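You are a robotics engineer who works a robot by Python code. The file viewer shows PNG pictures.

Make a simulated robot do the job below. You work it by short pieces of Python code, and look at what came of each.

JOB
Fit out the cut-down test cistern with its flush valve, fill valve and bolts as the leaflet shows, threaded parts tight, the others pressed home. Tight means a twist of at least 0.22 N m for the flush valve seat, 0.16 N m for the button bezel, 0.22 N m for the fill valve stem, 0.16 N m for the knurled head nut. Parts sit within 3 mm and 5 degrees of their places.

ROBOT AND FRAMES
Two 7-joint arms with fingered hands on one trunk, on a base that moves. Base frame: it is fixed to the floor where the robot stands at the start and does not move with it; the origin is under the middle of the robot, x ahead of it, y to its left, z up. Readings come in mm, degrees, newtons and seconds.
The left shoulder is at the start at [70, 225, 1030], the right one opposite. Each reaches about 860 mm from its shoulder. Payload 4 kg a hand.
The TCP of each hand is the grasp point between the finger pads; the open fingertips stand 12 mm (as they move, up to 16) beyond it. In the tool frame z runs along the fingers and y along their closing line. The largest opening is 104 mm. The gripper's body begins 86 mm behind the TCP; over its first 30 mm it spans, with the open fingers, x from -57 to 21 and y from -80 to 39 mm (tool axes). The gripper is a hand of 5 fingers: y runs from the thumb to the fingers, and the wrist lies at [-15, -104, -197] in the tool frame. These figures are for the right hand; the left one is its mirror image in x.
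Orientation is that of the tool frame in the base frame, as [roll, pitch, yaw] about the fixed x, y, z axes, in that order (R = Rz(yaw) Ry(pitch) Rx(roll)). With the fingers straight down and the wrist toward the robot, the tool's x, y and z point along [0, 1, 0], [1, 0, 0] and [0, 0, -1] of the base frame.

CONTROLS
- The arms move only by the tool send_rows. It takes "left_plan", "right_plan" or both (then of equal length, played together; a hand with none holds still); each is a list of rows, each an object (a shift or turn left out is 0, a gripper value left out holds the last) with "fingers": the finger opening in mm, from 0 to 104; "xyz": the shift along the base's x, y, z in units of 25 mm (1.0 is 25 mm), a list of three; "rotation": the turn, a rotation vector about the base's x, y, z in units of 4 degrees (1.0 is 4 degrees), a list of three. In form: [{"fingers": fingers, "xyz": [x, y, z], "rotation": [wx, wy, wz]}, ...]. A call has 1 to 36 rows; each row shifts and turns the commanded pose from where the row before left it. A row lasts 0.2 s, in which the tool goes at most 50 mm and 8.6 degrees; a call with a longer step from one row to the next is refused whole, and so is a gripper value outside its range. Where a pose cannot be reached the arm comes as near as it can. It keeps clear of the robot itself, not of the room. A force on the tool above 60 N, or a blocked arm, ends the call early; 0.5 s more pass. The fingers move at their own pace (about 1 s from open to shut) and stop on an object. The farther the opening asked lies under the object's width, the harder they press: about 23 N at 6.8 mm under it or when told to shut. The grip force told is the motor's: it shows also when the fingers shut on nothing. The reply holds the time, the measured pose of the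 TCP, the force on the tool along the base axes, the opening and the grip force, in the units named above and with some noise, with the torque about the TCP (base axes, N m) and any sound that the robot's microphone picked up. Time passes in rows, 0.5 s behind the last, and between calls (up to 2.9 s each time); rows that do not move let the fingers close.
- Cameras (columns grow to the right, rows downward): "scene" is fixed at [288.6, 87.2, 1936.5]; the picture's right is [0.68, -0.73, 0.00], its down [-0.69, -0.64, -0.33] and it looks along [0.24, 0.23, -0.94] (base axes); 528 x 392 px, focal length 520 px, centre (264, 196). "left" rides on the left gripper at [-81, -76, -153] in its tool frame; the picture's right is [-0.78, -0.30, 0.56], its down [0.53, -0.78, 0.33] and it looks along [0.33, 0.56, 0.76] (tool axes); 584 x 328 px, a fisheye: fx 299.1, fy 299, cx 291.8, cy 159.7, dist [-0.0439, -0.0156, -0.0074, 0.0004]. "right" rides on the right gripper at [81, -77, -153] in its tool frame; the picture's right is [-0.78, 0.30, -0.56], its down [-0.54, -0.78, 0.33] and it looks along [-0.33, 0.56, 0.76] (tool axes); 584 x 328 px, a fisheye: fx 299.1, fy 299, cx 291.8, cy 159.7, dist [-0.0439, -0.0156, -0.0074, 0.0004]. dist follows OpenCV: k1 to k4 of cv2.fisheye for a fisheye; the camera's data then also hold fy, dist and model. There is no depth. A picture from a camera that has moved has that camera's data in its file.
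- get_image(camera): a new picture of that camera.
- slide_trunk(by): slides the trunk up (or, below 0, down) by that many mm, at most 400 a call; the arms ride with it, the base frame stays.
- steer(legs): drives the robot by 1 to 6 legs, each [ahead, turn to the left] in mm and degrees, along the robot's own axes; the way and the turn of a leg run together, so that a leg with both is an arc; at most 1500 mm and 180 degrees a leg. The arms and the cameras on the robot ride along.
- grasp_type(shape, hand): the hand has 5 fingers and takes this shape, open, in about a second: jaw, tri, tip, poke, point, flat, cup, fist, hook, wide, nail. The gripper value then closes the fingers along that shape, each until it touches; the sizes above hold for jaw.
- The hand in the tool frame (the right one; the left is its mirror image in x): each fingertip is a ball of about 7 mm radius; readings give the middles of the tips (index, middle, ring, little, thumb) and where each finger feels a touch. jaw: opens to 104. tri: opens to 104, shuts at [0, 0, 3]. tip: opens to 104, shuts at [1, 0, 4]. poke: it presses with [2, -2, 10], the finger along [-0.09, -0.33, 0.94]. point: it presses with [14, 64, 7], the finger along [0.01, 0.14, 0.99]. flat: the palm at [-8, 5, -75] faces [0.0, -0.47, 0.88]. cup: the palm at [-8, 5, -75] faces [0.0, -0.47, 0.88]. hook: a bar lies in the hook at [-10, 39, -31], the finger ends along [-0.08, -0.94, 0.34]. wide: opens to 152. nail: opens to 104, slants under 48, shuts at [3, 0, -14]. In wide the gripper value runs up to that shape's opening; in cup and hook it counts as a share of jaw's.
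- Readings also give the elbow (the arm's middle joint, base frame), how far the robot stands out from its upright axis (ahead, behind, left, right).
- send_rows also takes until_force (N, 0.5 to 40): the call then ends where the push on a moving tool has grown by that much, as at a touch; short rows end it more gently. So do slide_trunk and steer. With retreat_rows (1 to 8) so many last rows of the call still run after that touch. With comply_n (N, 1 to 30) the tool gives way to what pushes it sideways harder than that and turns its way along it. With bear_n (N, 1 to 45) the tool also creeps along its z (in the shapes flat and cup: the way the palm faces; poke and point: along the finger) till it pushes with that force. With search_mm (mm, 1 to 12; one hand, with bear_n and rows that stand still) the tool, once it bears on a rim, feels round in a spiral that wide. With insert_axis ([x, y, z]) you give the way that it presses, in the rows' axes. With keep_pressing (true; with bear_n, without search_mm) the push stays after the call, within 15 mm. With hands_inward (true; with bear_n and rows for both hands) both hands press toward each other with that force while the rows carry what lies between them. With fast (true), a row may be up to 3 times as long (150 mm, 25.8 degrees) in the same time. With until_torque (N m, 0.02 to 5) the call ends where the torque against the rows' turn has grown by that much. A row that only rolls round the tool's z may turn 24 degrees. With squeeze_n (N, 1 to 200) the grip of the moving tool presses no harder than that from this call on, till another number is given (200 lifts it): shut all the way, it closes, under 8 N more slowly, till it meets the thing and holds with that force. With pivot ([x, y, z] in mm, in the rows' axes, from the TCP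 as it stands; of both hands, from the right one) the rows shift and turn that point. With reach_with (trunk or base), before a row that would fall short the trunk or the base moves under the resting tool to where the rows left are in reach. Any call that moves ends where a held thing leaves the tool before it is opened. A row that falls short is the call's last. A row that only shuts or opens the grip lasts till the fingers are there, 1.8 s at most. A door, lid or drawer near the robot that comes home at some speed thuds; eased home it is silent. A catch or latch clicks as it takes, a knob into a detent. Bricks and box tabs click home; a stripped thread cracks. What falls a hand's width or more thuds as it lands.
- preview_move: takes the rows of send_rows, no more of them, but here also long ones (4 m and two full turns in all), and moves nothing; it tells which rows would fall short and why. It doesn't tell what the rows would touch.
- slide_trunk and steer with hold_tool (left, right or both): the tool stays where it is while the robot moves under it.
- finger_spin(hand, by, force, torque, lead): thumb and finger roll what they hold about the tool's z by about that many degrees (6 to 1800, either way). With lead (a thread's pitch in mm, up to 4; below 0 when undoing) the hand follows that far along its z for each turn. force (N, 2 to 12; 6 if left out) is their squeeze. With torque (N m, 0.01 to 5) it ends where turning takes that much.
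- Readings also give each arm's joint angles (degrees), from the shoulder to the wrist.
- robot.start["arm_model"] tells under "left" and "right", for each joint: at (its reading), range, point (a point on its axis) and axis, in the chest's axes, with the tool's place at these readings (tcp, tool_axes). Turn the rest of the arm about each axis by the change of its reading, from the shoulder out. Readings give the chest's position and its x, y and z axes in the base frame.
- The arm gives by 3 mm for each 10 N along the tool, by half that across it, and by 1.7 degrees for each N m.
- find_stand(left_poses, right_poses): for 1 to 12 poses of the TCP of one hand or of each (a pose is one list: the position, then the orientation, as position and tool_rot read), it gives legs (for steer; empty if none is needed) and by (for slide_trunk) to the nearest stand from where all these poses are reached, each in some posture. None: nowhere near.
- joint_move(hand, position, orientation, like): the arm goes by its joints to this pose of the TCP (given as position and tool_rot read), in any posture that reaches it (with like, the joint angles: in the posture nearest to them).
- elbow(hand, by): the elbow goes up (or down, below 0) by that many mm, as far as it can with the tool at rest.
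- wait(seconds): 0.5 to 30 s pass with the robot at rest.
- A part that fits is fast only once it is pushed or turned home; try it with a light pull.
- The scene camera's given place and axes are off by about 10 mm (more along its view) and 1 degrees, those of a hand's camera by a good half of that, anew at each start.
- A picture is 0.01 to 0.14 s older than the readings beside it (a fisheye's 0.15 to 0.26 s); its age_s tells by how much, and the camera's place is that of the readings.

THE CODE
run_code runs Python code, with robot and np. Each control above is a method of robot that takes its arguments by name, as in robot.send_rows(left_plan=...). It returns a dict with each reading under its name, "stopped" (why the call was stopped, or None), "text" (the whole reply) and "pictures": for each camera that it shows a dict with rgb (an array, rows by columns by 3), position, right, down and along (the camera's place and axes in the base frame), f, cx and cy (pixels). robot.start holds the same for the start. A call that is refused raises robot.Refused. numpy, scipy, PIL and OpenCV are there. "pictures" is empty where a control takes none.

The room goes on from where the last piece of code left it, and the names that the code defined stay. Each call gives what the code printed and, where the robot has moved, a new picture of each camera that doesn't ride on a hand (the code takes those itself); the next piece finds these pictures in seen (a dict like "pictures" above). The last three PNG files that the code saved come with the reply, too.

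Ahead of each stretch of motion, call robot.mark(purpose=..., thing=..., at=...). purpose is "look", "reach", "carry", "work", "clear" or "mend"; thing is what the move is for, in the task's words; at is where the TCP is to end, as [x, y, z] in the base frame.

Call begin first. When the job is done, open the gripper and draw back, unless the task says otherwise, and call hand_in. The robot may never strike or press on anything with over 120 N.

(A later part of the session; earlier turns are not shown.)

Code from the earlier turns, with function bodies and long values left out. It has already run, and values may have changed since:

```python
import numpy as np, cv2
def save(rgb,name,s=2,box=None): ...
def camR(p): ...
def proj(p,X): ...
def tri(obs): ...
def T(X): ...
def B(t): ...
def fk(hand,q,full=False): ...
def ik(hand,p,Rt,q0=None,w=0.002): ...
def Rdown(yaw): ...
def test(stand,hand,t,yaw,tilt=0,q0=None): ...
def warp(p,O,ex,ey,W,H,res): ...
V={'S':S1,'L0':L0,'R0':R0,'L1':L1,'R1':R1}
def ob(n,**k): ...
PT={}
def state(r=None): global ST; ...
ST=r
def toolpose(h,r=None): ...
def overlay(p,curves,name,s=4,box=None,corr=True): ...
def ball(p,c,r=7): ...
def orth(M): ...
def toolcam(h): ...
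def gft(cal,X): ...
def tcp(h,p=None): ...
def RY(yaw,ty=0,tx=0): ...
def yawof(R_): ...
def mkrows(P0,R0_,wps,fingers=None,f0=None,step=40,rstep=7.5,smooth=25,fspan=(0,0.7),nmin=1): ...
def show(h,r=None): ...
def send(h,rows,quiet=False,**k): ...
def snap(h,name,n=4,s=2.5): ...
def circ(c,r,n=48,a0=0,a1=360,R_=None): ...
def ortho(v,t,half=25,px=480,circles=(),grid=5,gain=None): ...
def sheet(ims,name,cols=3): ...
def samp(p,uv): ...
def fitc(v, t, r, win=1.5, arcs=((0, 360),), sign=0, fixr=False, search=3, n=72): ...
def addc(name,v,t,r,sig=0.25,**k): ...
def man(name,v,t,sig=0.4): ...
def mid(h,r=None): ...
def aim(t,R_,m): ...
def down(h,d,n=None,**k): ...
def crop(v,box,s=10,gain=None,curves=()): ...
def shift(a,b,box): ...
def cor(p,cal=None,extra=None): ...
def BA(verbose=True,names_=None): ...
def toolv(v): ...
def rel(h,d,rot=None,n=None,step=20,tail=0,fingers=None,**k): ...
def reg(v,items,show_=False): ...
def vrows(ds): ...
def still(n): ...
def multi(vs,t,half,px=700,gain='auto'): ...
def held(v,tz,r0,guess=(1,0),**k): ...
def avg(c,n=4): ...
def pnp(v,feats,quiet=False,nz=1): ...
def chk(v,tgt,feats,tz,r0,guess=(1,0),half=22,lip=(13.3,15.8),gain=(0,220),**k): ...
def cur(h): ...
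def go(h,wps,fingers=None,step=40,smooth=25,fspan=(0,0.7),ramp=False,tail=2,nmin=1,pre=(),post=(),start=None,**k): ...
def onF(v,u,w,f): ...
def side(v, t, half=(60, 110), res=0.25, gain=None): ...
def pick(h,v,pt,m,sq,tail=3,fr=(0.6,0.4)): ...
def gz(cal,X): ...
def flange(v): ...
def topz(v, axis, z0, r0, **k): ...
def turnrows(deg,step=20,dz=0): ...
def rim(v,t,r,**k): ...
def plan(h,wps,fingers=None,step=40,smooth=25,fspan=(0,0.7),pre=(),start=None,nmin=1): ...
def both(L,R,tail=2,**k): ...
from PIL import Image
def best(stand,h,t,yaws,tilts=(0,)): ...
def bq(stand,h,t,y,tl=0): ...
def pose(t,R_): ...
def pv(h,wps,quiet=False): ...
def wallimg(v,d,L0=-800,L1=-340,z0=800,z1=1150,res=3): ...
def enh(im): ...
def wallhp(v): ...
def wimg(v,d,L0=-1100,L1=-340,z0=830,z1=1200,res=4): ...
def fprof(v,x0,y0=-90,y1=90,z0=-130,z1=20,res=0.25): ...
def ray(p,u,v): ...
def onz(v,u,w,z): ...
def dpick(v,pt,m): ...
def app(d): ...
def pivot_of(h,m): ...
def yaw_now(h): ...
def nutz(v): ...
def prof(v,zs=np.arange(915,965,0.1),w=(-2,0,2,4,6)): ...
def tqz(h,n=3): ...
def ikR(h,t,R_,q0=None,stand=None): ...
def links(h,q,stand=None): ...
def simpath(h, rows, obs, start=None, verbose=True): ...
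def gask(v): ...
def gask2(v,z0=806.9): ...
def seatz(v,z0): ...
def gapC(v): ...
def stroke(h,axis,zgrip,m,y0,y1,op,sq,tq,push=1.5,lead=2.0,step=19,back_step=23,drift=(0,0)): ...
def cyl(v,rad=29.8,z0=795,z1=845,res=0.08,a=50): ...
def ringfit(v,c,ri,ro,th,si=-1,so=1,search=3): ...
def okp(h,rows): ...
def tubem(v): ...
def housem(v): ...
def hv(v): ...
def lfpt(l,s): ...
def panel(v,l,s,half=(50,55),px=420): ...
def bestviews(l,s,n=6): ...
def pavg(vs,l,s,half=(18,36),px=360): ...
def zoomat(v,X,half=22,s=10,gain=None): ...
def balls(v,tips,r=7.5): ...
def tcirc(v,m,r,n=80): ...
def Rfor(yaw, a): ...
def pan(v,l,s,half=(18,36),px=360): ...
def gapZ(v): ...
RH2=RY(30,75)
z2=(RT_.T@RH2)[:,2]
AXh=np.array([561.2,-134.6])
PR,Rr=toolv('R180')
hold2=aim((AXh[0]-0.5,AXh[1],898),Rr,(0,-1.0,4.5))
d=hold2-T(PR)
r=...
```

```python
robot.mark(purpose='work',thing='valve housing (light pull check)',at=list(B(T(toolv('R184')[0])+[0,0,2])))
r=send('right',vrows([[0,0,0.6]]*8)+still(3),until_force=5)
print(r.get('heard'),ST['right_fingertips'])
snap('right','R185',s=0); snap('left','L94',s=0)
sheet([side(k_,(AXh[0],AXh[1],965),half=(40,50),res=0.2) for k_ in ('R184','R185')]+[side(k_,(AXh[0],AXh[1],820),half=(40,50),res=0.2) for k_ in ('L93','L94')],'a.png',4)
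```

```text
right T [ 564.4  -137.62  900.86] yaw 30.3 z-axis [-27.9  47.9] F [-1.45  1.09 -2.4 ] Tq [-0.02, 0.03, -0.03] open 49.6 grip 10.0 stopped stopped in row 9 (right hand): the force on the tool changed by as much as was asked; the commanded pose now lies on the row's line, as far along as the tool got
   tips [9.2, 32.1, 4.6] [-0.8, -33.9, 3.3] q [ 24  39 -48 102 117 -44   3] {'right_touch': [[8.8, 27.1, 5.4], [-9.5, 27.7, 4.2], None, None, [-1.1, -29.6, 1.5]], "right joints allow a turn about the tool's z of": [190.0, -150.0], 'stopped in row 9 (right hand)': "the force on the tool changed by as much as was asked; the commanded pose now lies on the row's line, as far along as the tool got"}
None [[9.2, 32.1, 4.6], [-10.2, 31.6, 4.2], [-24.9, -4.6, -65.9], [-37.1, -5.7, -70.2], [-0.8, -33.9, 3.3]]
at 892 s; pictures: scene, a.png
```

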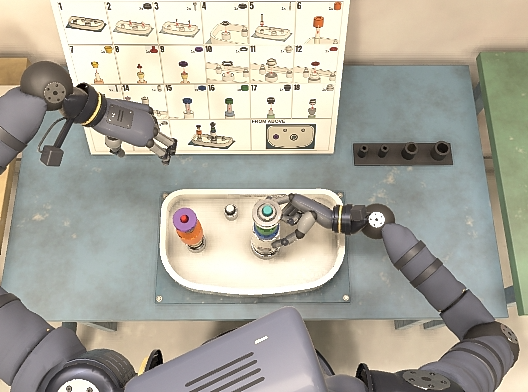

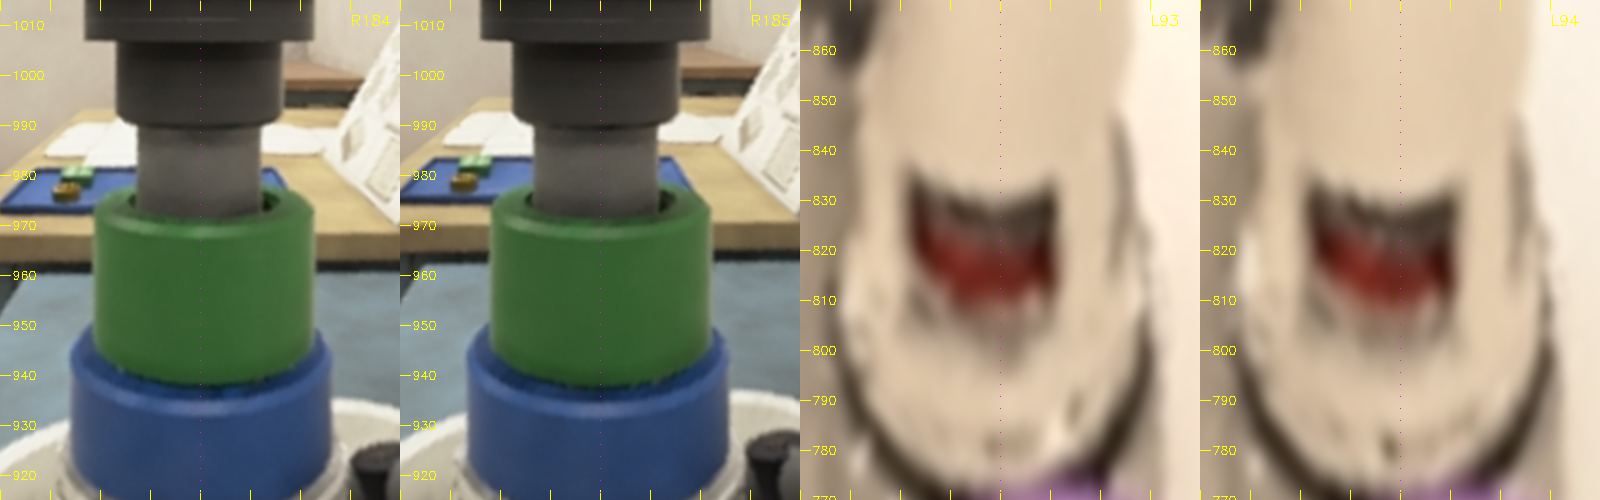

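```python
PR,Rr=toolv('R185'); PR=T(PR)
restR=np.array([655,-265,955.])
robot.mark(purpose='clear',thing='valve housing',at=list(B(restR)))
zh=np.array([z2[0],z2[1],0]); zh/=np.linalg.norm(zh)
rows=plan('right',[(PR-zh*55+[0,0,0],RH2),(restR,RH2)],step=28,smooth=25,pre=vrows([[0,0,-1.2]])+[{'fingers':78}],start=(B(PR),Rr))
if okp('right',rows):
    r=send('right',rows+still(2)); print(r.get('heard'))
    snap('right','R186'); snap('left','L95',s=0)
    for v in ('L89','L95','L86'):
        for z in (972,975,978): print(v,z,fitc(v,(566,25.6,z),24.5,search=4,sign=0,arcs=((-60,60),(120,240)))[:2])
    sheet([side('R186',(566,25.6,895),half=(50,105),res=0.2),side('R186',(AXh[0],AXh[1],945),half=(50,105),res=0.2),side('L95',(566,25.6,900),half=(50,105),res=0.2)],'a.png',3)
```

```text
right ok end mid tips [ 652.49 -263.31  952.  ]
right T [ 655.1  -263.64  954.06] yaw 29.8 z-axis [-27.5  48.1] F [ 0.21  0.22 -0.2 ] Tq [-0.01, 0.01, 0.02] open 77.6 grip 0.1 stopped None
   tips [8.9, 45.9, 3.6] [0.2, -47.1, 2.3] q [ 35  44 -39  84 129 -64  -1] {'left_mean force': [0.28, 0.24, -0.08], 'right_mean force': [0.23, -0.43, 0.28], "right joints allow a turn about the tool's z of": [140.0, -80.0]}
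None
L89 972 (array([566.94,  25.58, 972.  ]), np.float64(23.775941599506933))
L89 975 (array([567.13,  27.58, 975.  ]), np.float64(23.55208575869315))
L89 978 (array([567.4 ,  29.11, 978.  ]), np.float64(23.273931175519483))
L95 972 (array([566.97,  26.02, 972.  ]), np.float64(24.354465536524234))
L95 975 (array([567.2 ,  27.71, 975.  ]), np.float64(24.050506232993754))
L95 978 (array([567.43,  29.47, 978.  ]), np.float64(23.80560982362576))
L86 972 (array([568.56,  26.32, 972.  ]), np.float64(23.889365351039622))
L86 975 (array([568.94,  25.61, 975.  ]), np.float64(23.548810033224694))
L86 978 (array([569.33,  24.89, 978.  ]), np.float64(23.222137647916387))
at 895 s; pictures: scene, right.png, a.png
```

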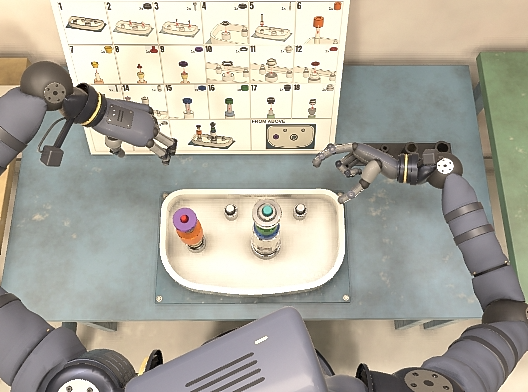

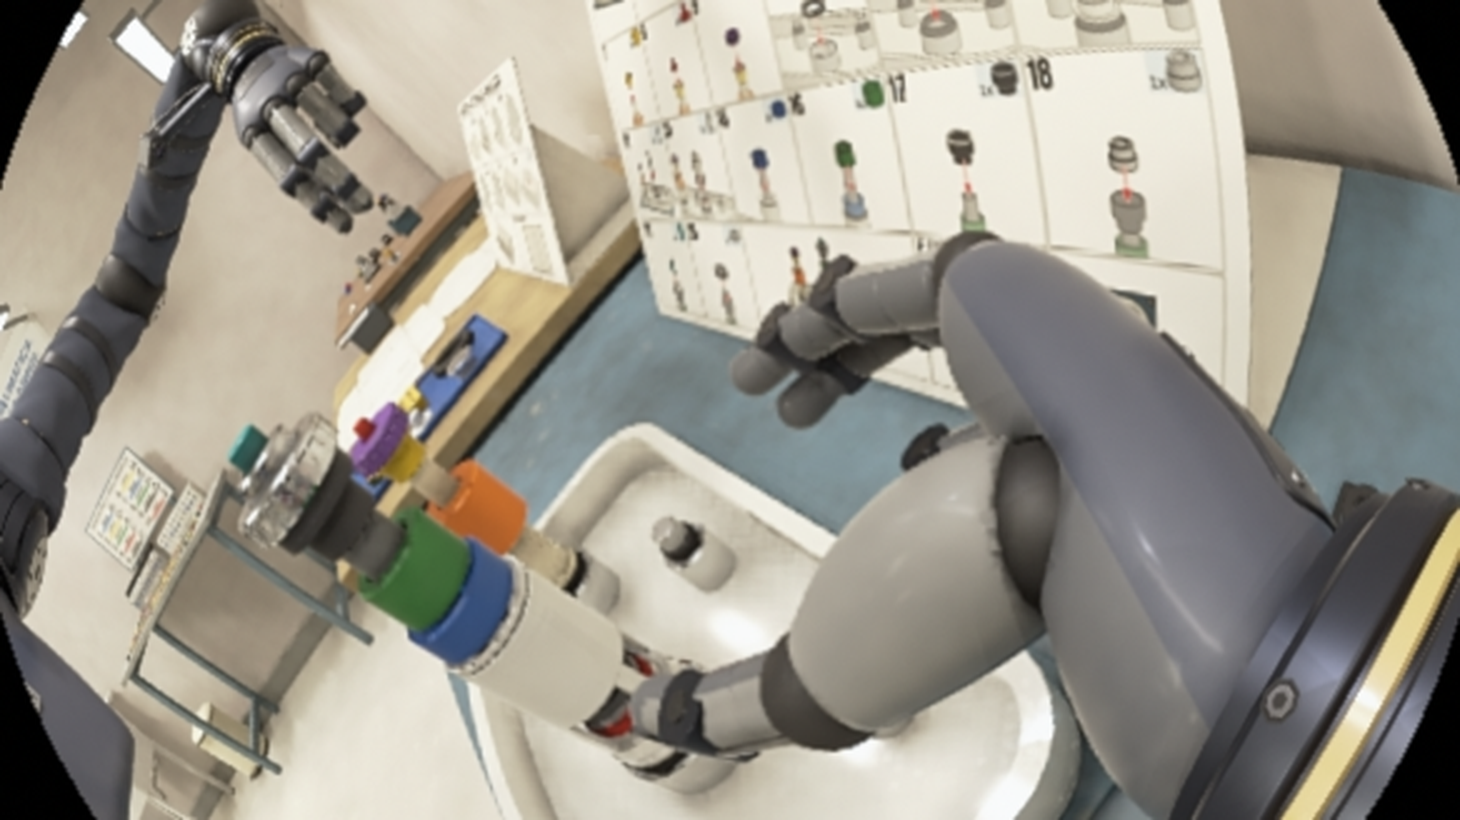

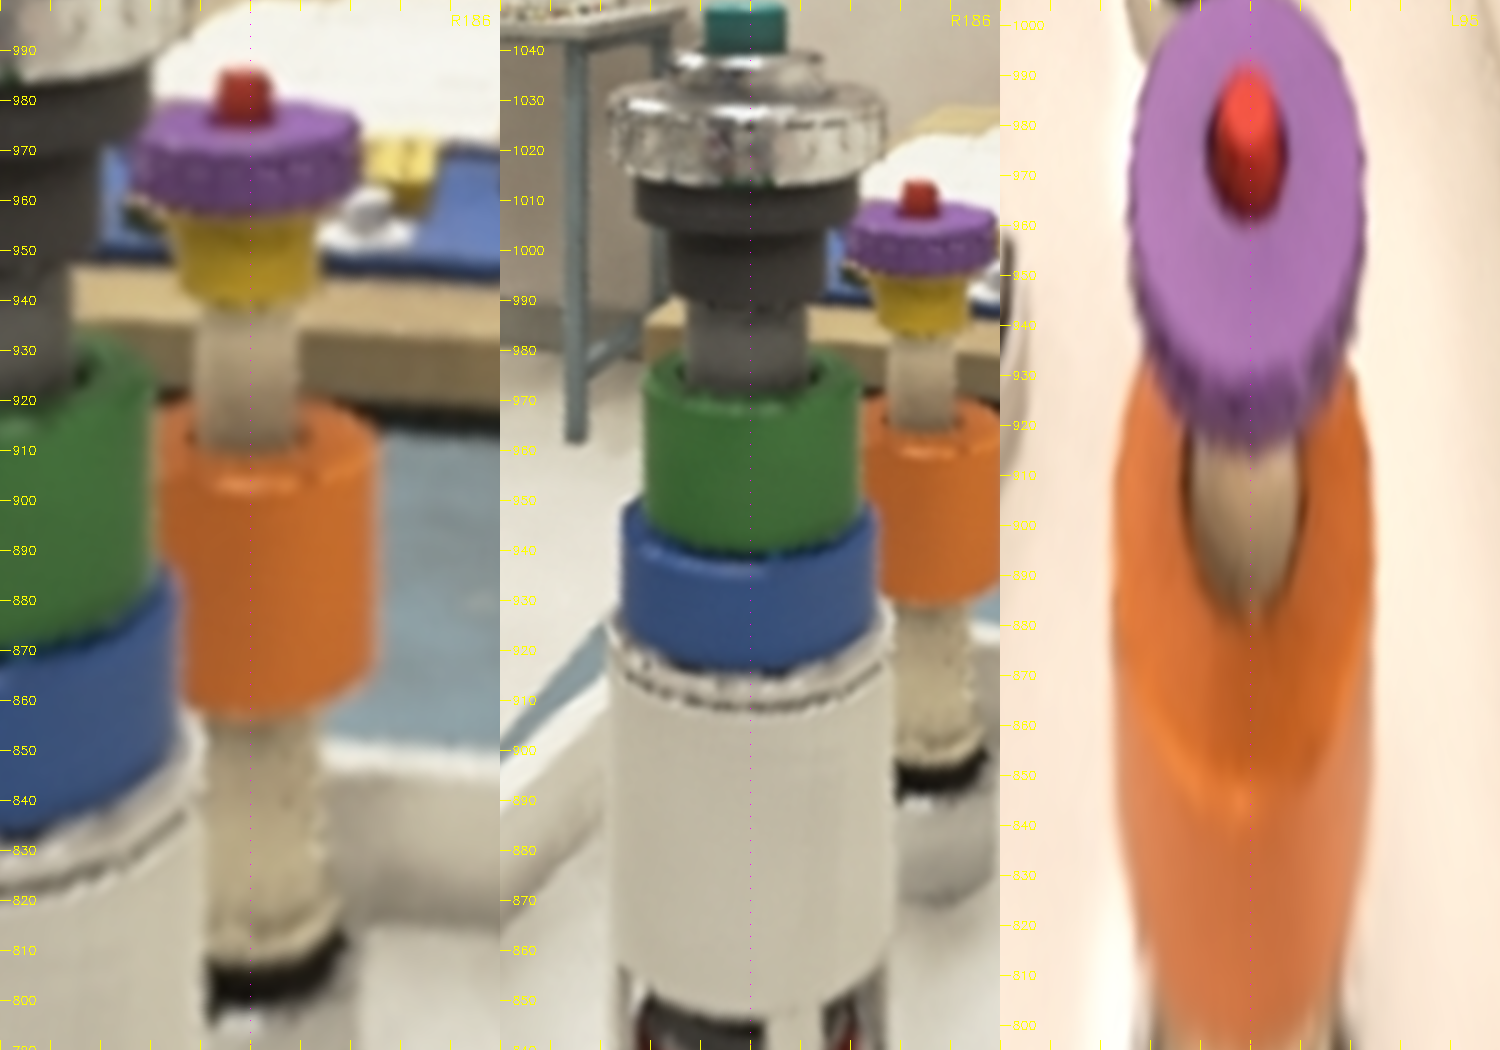

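```python
cN=np.array([567.2,26.3,973.0]); RN=RY(-95); mN=(0,-1.8,3.8)
hN=aim((cN[0],cN[1],1002),RN,mN)
rows=plan('left',[(hN+[6,4,22],RN),(hN,RN)],step=36,smooth=25,fingers=62)
if okp('left',rows+vrows([[0,0,-35]])):
    robot.mark(purpose='reach',thing='knurled head nut (light pull check of the fill valve head)',at=list(B(hN-[0,0,35])))
    r=send('left',rows+still(2))
    snap('left','L96'); snap('right','R187',s=0)
    for z in (972,974): print(z,fitc('L96',(cN[0],cN[1],z),23.8,search=3,sign=0,arcs=((-100,100),)),fitc('L96',(cN[0],cN[1],z),7.8,search=3,sign=0,arcs=((110,250),)))
    sheet([ortho('L96',cN,half=35,px=600,circles=[(*cN,23.8),(*cN,7.8)]),side('R187',(566,25.6,985),half=(60,60),res=0.2)],'a.png',2)
```

```text
left ok end mid tips [567.12  26.27 967.5 ]
left T [ 566.17   25.01 1006.91] yaw -95.0 z-axis [0.2 0.2] F [ 0.85  0.02 -1.  ] Tq [-0.0, 0.01, 0.01] open 61.9 grip 0.1 stopped None
   tips [-7.8, 38.3, 3.8] [-0.3, -38.6, 2.7] q [ 99  66 -97 124 116 -59 -40] {'left_mean force': [0.2, -0.31, -0.36], 'right_mean force': [0.21, -0.28, -0.2], "left joints allow a turn about the tool's z of": [170.0, -60.0]}
972 (array([567.19,  24.67, 972.  ]), np.float64(23.310262206959138), 0.3498128706164254) (array([566.49,  24.82, 972.  ]), np.float64(7.881759291692402), 0.173358671854345)
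974 (array([566.4 ,  25.58, 974.  ]), np.float64(23.101834337904855), 0.3233919668742847) (array([565.76,  25.71, 974.  ]), np.float64(7.816042167260963), 0.16842792258793937)
at 897 s; pictures: scene, left.png, a.png
```

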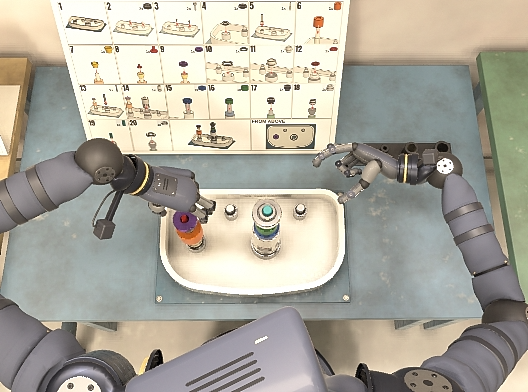

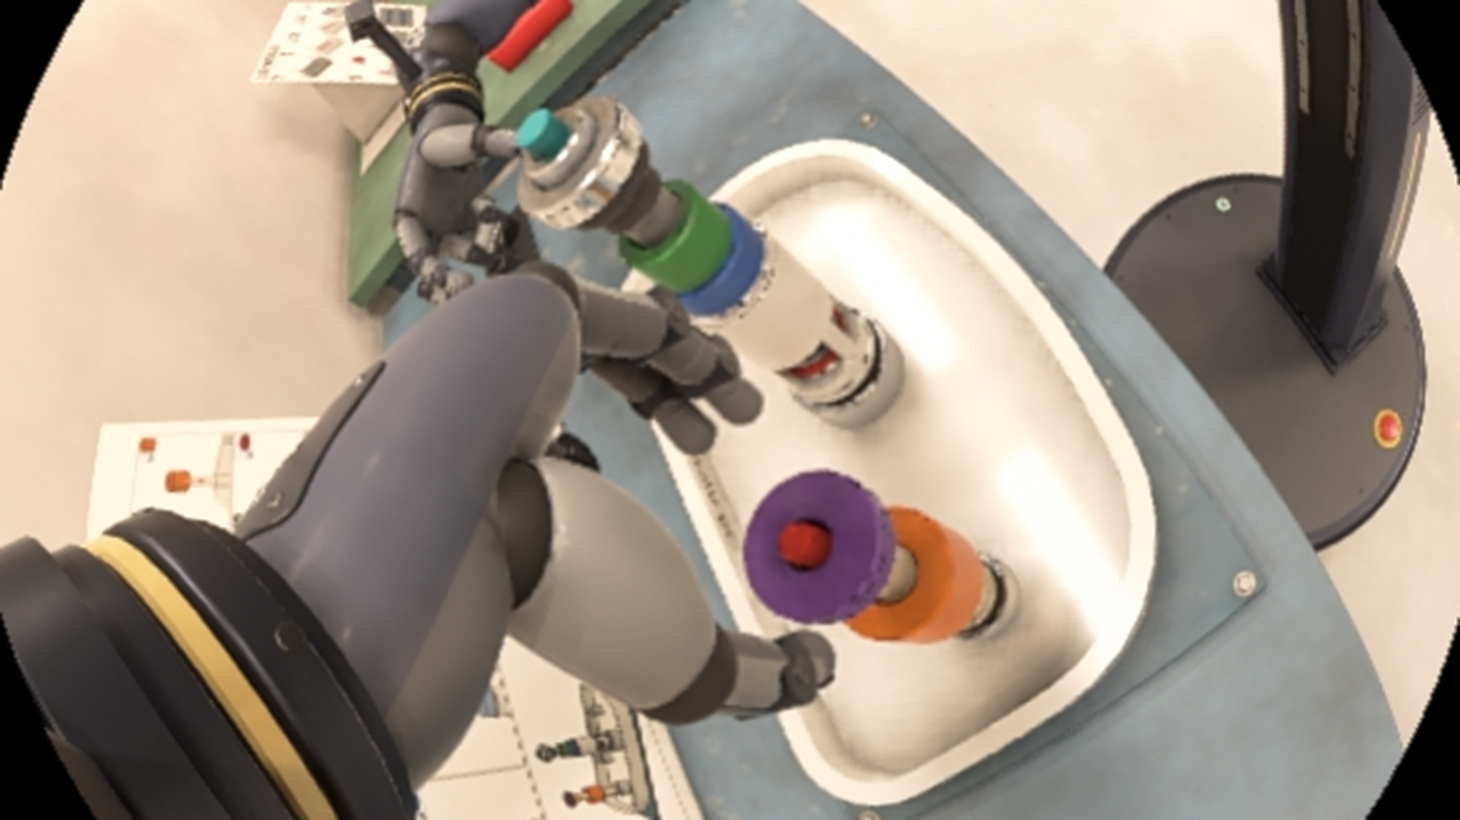

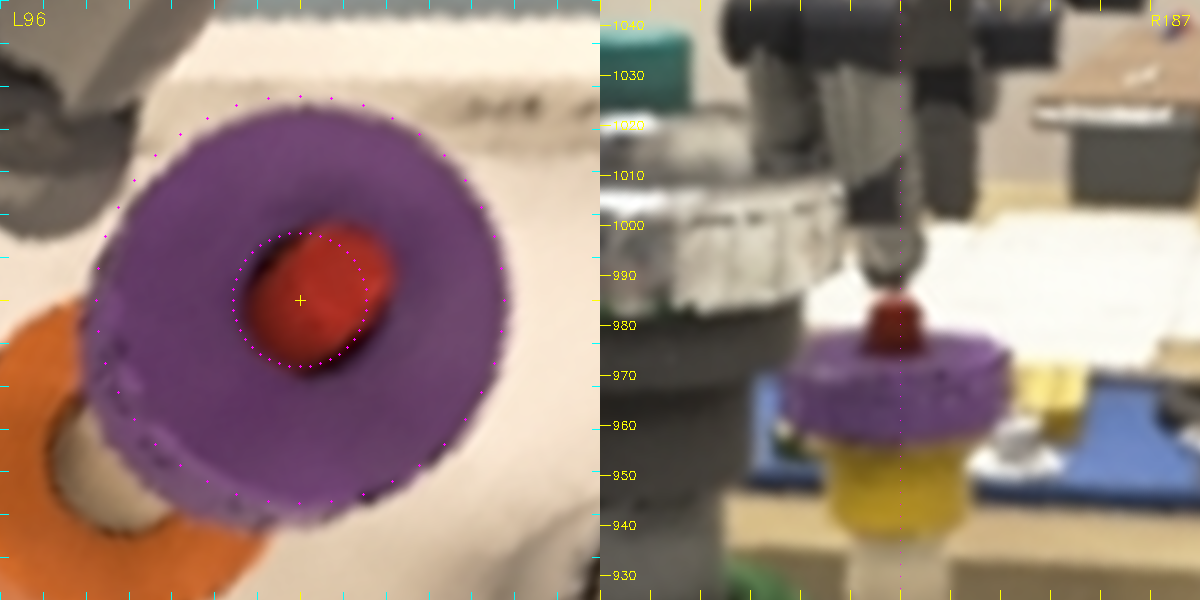

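```python
ok=pick('left','L96',(566.2,25.5,967.8),mN,7,tail=5,fr=(0.45,0.4,0.15)); print(ok,ST.get('heard'),ST['left_fingertips'])
snap('right','R188',s=0); snap('left','L97',s=0)
if ok and ST['left_finger_force']>4 and not ST.get('heard'):
    robot.mark(purpose='work',thing='fill valve head (light pull check)',at=list(B(T(toolv('L97')[0])+[0,0,2])))
    r=send('left',vrows([[0,0,0.6]]*7)+still(3),until_force=3)
    print(r.get('heard'))
    snap('right','R189',s=0); snap('left','L98',s=0)
    sheet([side(k_,(566,25.6,950),half=(50,50),res=0.16) for k_ in ('R188','R189')],'a.png',2)
```

```text
move [ -0.14  -1.32 -35.32]
left T [566.51  23.85 971.11] yaw -94.9 z-axis [0.2 0.1] F [ 0.01 -0.28  0.  ] Tq [0.01, -0.04, 0.01] open 39.1 grip 7.3 stopped None
   tips [-9.2, 24.8, 3.6] [0.2, -30.7, 2.6] q [ 94  66 -99 124 112 -55 -42] {'left_mean force': [0.19, -0.4, 0.04], 'left_touch': [[-7.1, 19.9, 3.7], [8.5, 18.7, 3.8], None, None, [0.0, -25.7, 3.0]], 'right_mean force': [-0.02, -0.13, -0.07], "left joints allow a turn about the tool's z of": [170.0, -60.0]}
True None [[-9.2, 24.8, 3.6], [9.1, 24.5, 3.8], [24.8, -6.0, -64.0], [36.4, -8.1, -68.4], [0.2, -30.7, 2.6]]
left T [566.64  23.82 971.43] yaw -95.0 z-axis [0.2 0.1] F [ 0.15 -0.28  0.7 ] Tq [-0.01, 0.01, 0.0] open 38.3 grip 6.9 stopped stopped in row 6 (left hand): the force on the tool changed by as much as was asked; the commanded pose now lies on the row's line, as far along as the tool got
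   tips [-9.2, 24.8, 3.6] [0.2, -30.7, 2.6] q [ 94  66 -99 124 112 -55 -42] {'left_touch': [[-6.5, 19.8, 4.0], [7.8, 18.3, 4.3], None, None, [-1.0, -26.4, 2.7]], "left joints allow a turn about the tool's z of": [170.0, -60.0], 'stopped in row 6 (left hand)': "the force on the tool changed by as much as was asked; the commanded pose now lies on the row's line, as far along as the tool got"}
None
at 902 s; pictures: scene, a.png
```

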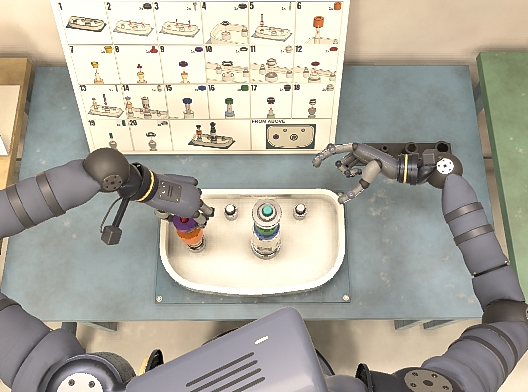

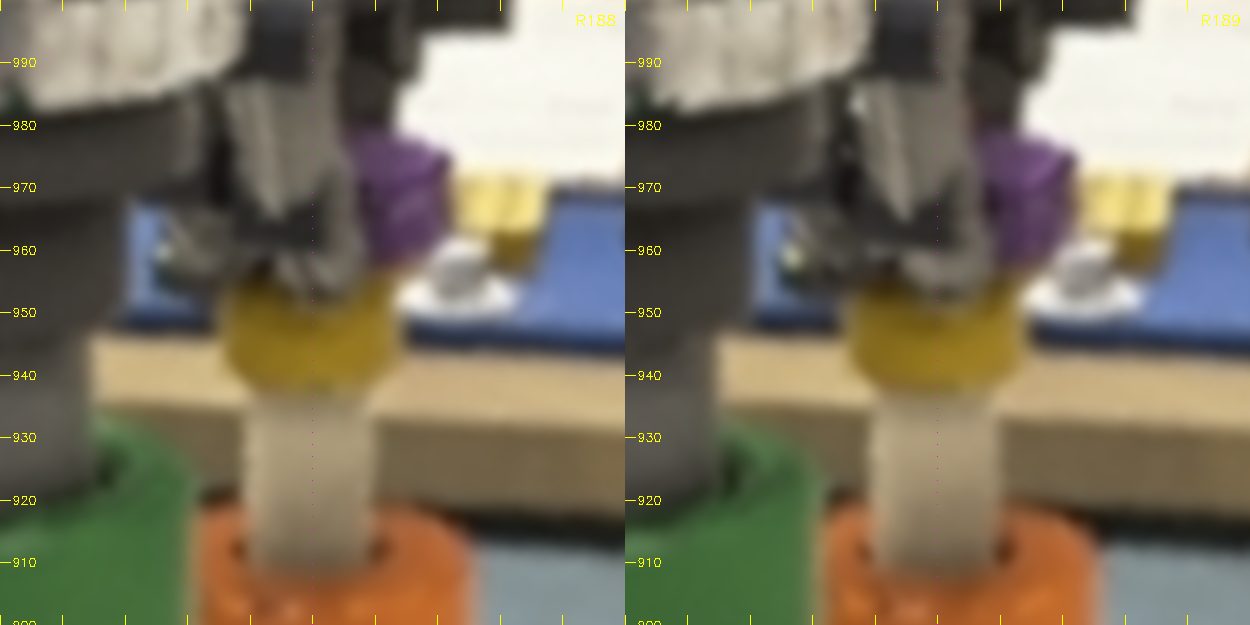

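```python
PL=T(toolv('L98')[0]); restL=np.array([640,130,1065.])
robot.mark(purpose='clear',thing='knurled head nut',at=list(B(restL)))
rows=plan('left',[(PL+[0,0,48],RN),(restL,RN)],step=34,smooth=25,pre=[{'fingers':64}],start=(B(PL),RN))
rows[-3]['fingers']=90
if okp('left',rows):
    r=send('left',rows+still(3)); print(r.get('heard'))
snap('left','L99'); snap('right','R190',s=0)
a=side('R190',(566,25.6,895),half=(50,110),res=0.22); b=side('R190',(AXh[0],AXh[1],945),half=(50,110),res=0.22)
c=side('L96',(AXh[0],AXh[1],915),half=(55,140),res=0.28); d=side('L99',(566,25.6,895),half=(50,110),res=0.22)
sheet([cv2.resize(i,(i.shape[1],1000)) for i in (a,b,c,d)],'a.png',4)
p=robot.get_image(camera='scene')['pictures']['scene']; Image.fromarray(p['rgb']).resize((1320,980),Image.LANCZOS).save('s.png')
```

```text
left ok end mid tips [ 640.17  133.36 1061.5 ]
left T [ 639.2   129.69 1066.5 ] yaw -95.0 z-axis [0.2 0.1] F [-0.    0.14  0.1 ] Tq [-0.03, 0.03, 0.0] open 91.3 grip 0.0 stopped None
   tips [-9.4, 52.5, 4.4] [-0.3, -52.8, 1.8] q [102  69 -91 102 127 -79 -59] {'left_mean force': [-0.36, 0.04, 0.04], 'right_mean force': [-0.26, 0.07, 0.06], "left joints allow a turn about the tool's z of": [130.0, -220.0]}
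None
at 905 s; pictures: scene, left.png, a.png, s.png
```

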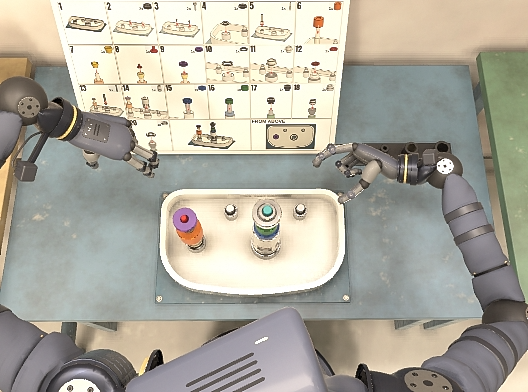

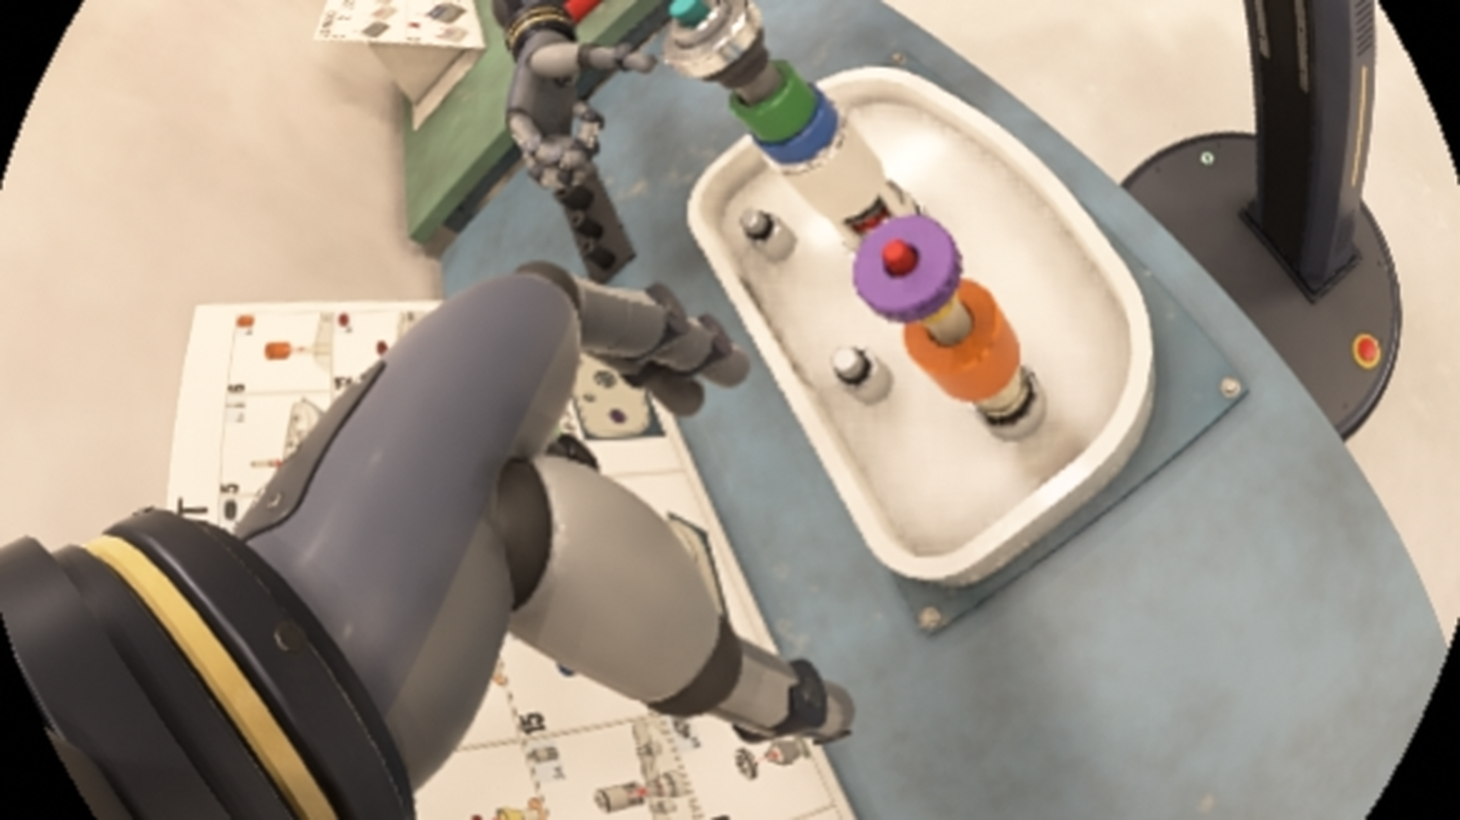

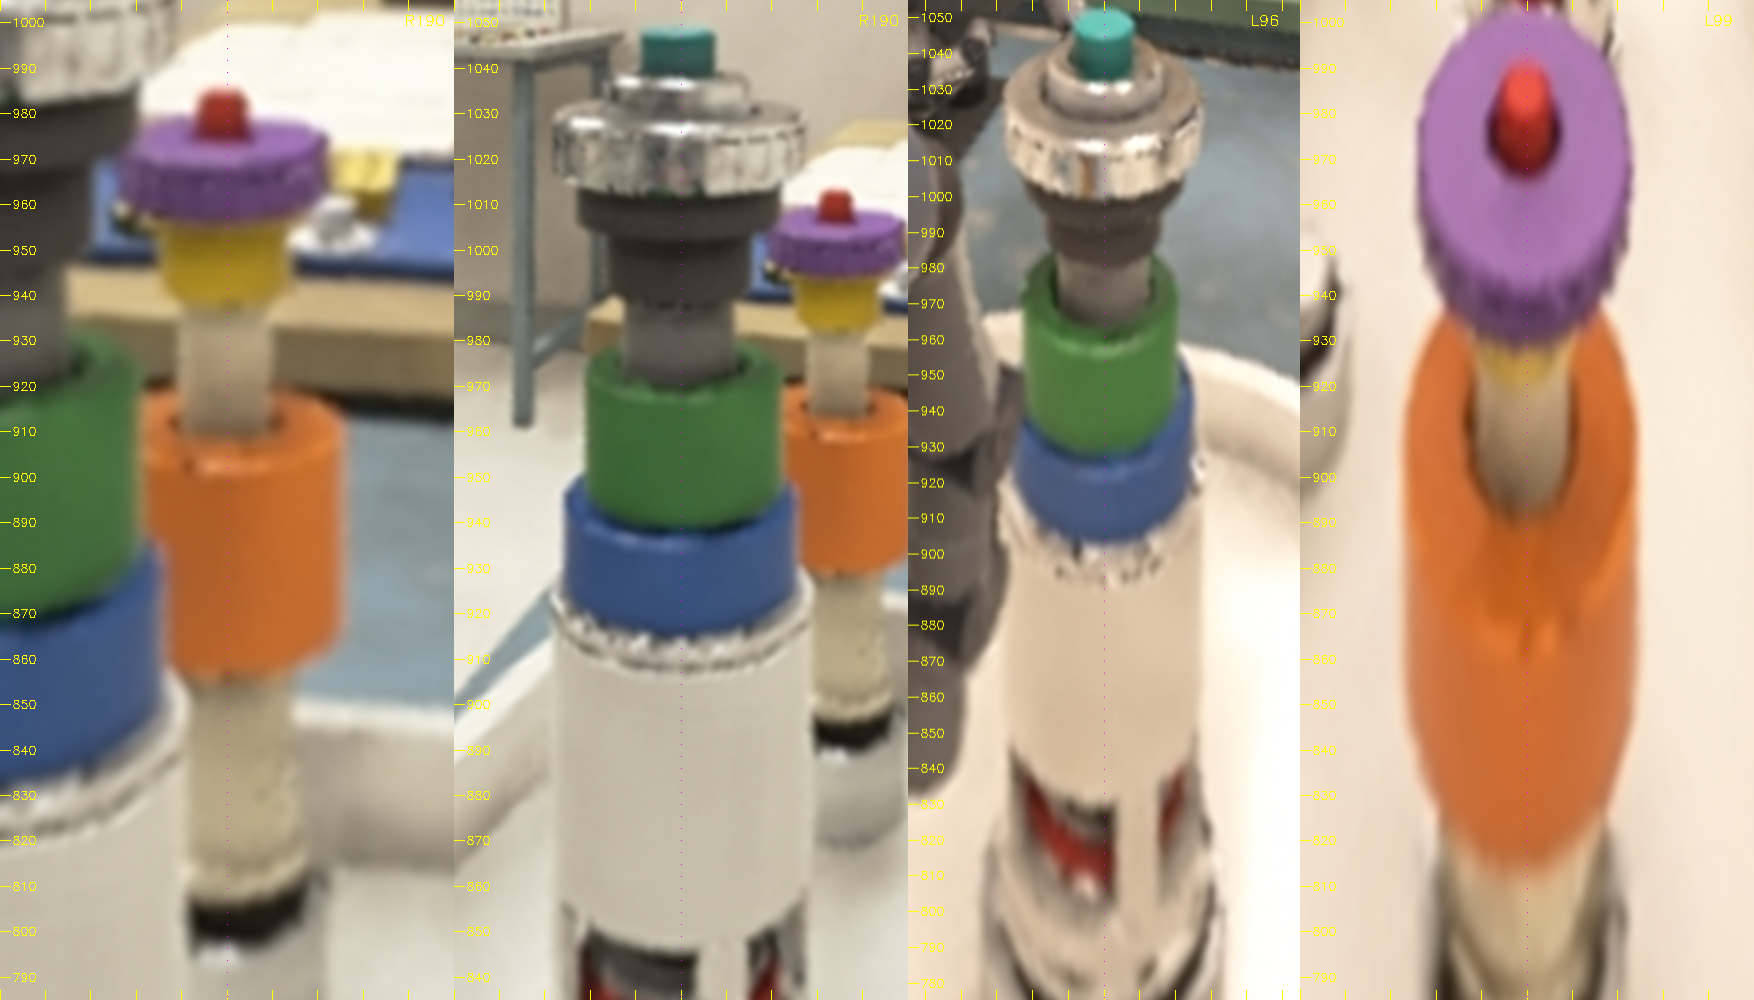

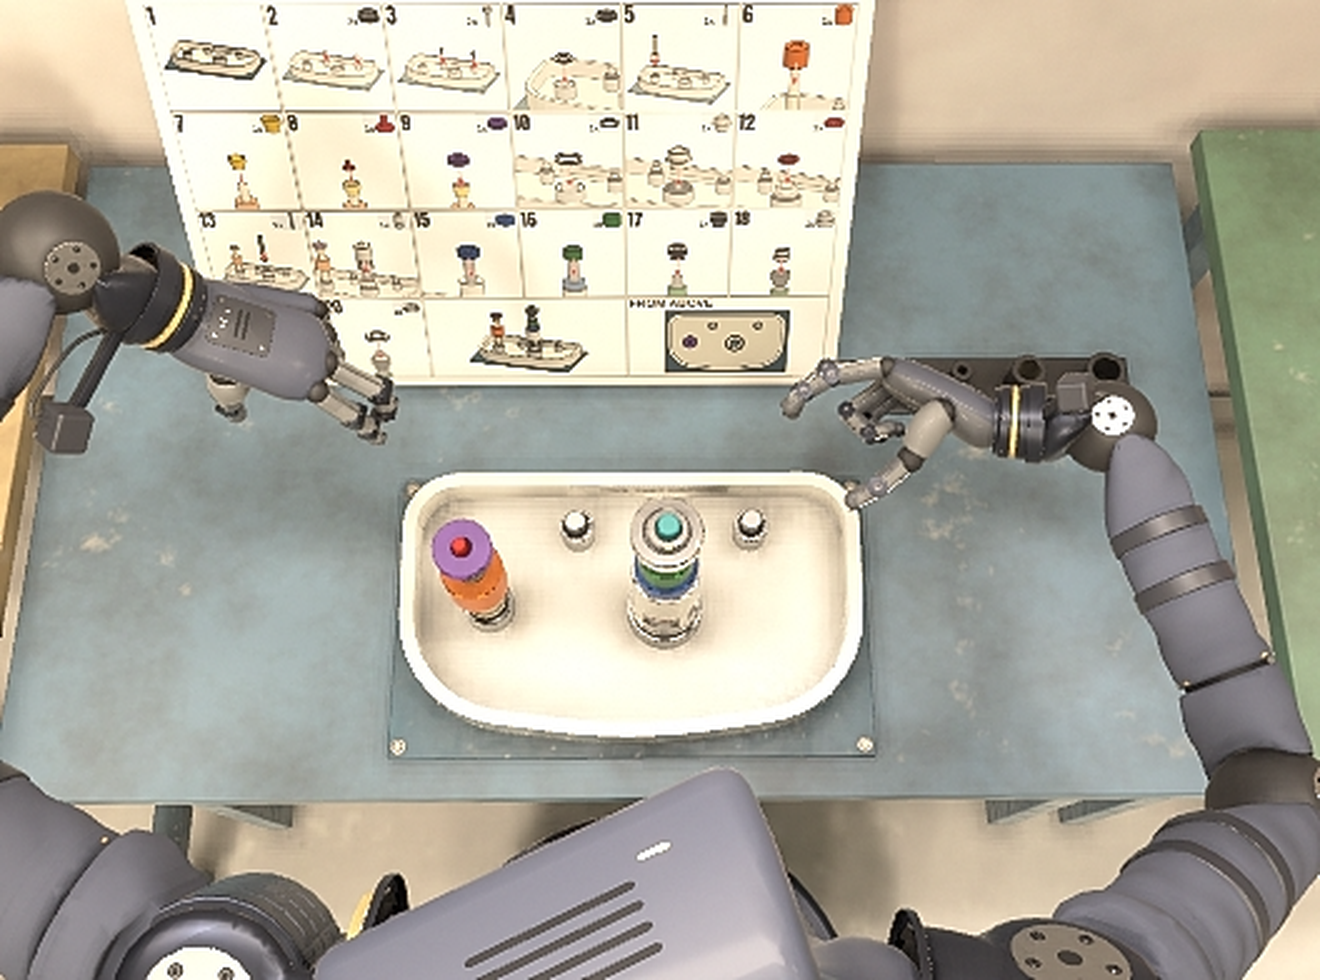

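```python
snap('scene','S10',n=8,s=0)
def blob(v,X,sel,half=14):
    q=cor(V[v]); uv=proj(q,B(np.array(X,float))[None])[0]; u,w=int(uv[0]),int(uv[1]); im=V[v]['rgb'][max(w-half,0):w+half,u-half:u+half].astype(float)
    m=sel(im); yy,xx=np.mgrid[:im.shape[0],:im.shape[1]]; return (q,u-half+(xx*m).sum()/m.sum()+.5,max(w-half,0)+(yy*m).sum()/m.sum()+.5)
teal=lambda im:np.clip((np.minimum(im[...,1],im[...,2])-im[...,0])/(im.mean(2)+20)-0.15,0,0.12)*((im[...,1]>im[...,2]*0.95)&(im[...,1]<im[...,2]*1.3))
red=lambda im:np.clip((im[...,0]-im[...,1:].max(2))/(im.mean(2)+20)-0.6,0,0.2)*(im[...,1]<0.45*im[...,0])
for nm,X,sel,vs in (('teal pin',(561.3,-134.8,1044),teal,('L96','R190','R186','R180','S10')),('red pin',(566,25.6,980),red,('L96','L99','R190','S10'))):
    obs=[blob(v,X,sel,6 if v[0]=='S' else 16) for v in vs]; P,res=tri(obs); print(nm,T(P),res)
print('bosses',T(PT['bossC']),T(PT['bossL']))
sheet([ortho('S10',(561.3,-134.8,1030),half=45,px=600,circles=[(561.3,-134.8,1030,28.2),(561.3,-134.8,1049,8),(561.3,-134.8,807,31)]),ortho('S10',(566,25.6,974),half=45,px=600,circles=[(566,25.6,974,23.5),(566,25.6,810,19)])],'a.png',2)
```

```text
teal pin [ 560.45 -135.83 1044.26] [1.5, 0.4, 0.7, 1.0, 0.9]
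red pin [565.45  24.74 979.03] [1.9, 2.0, 0.4, 1.0]
bosses [ 561.02 -134.61  806.92] [565.5   25.59 806.7 ]
at 905 s; pictures: a.png
```

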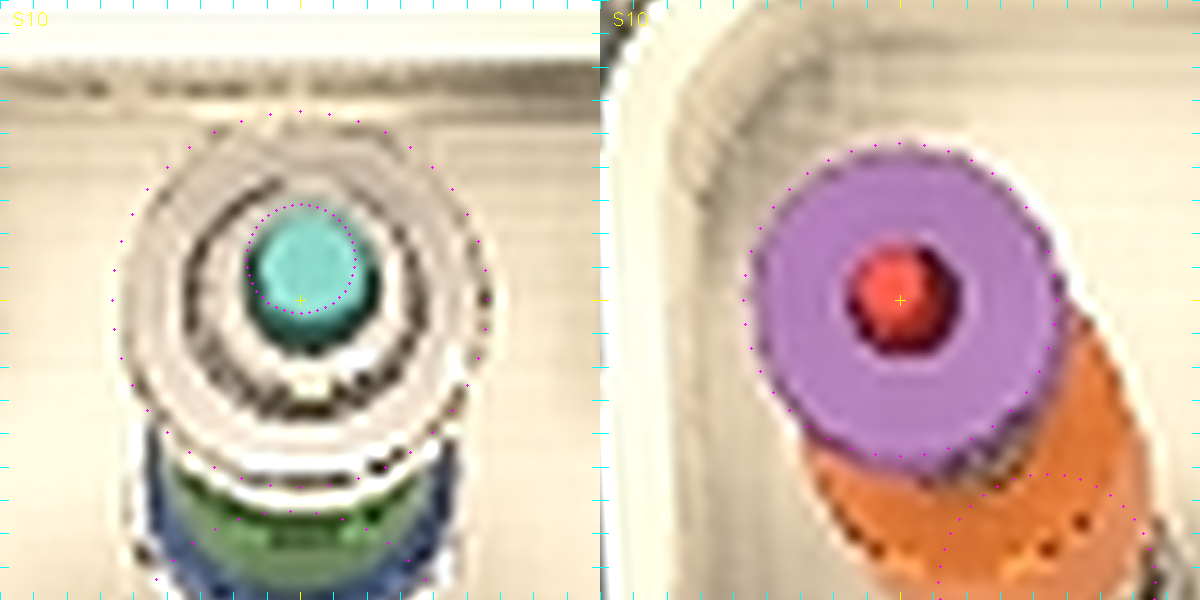

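Request:
hand_in()

```text
Handed in.
```

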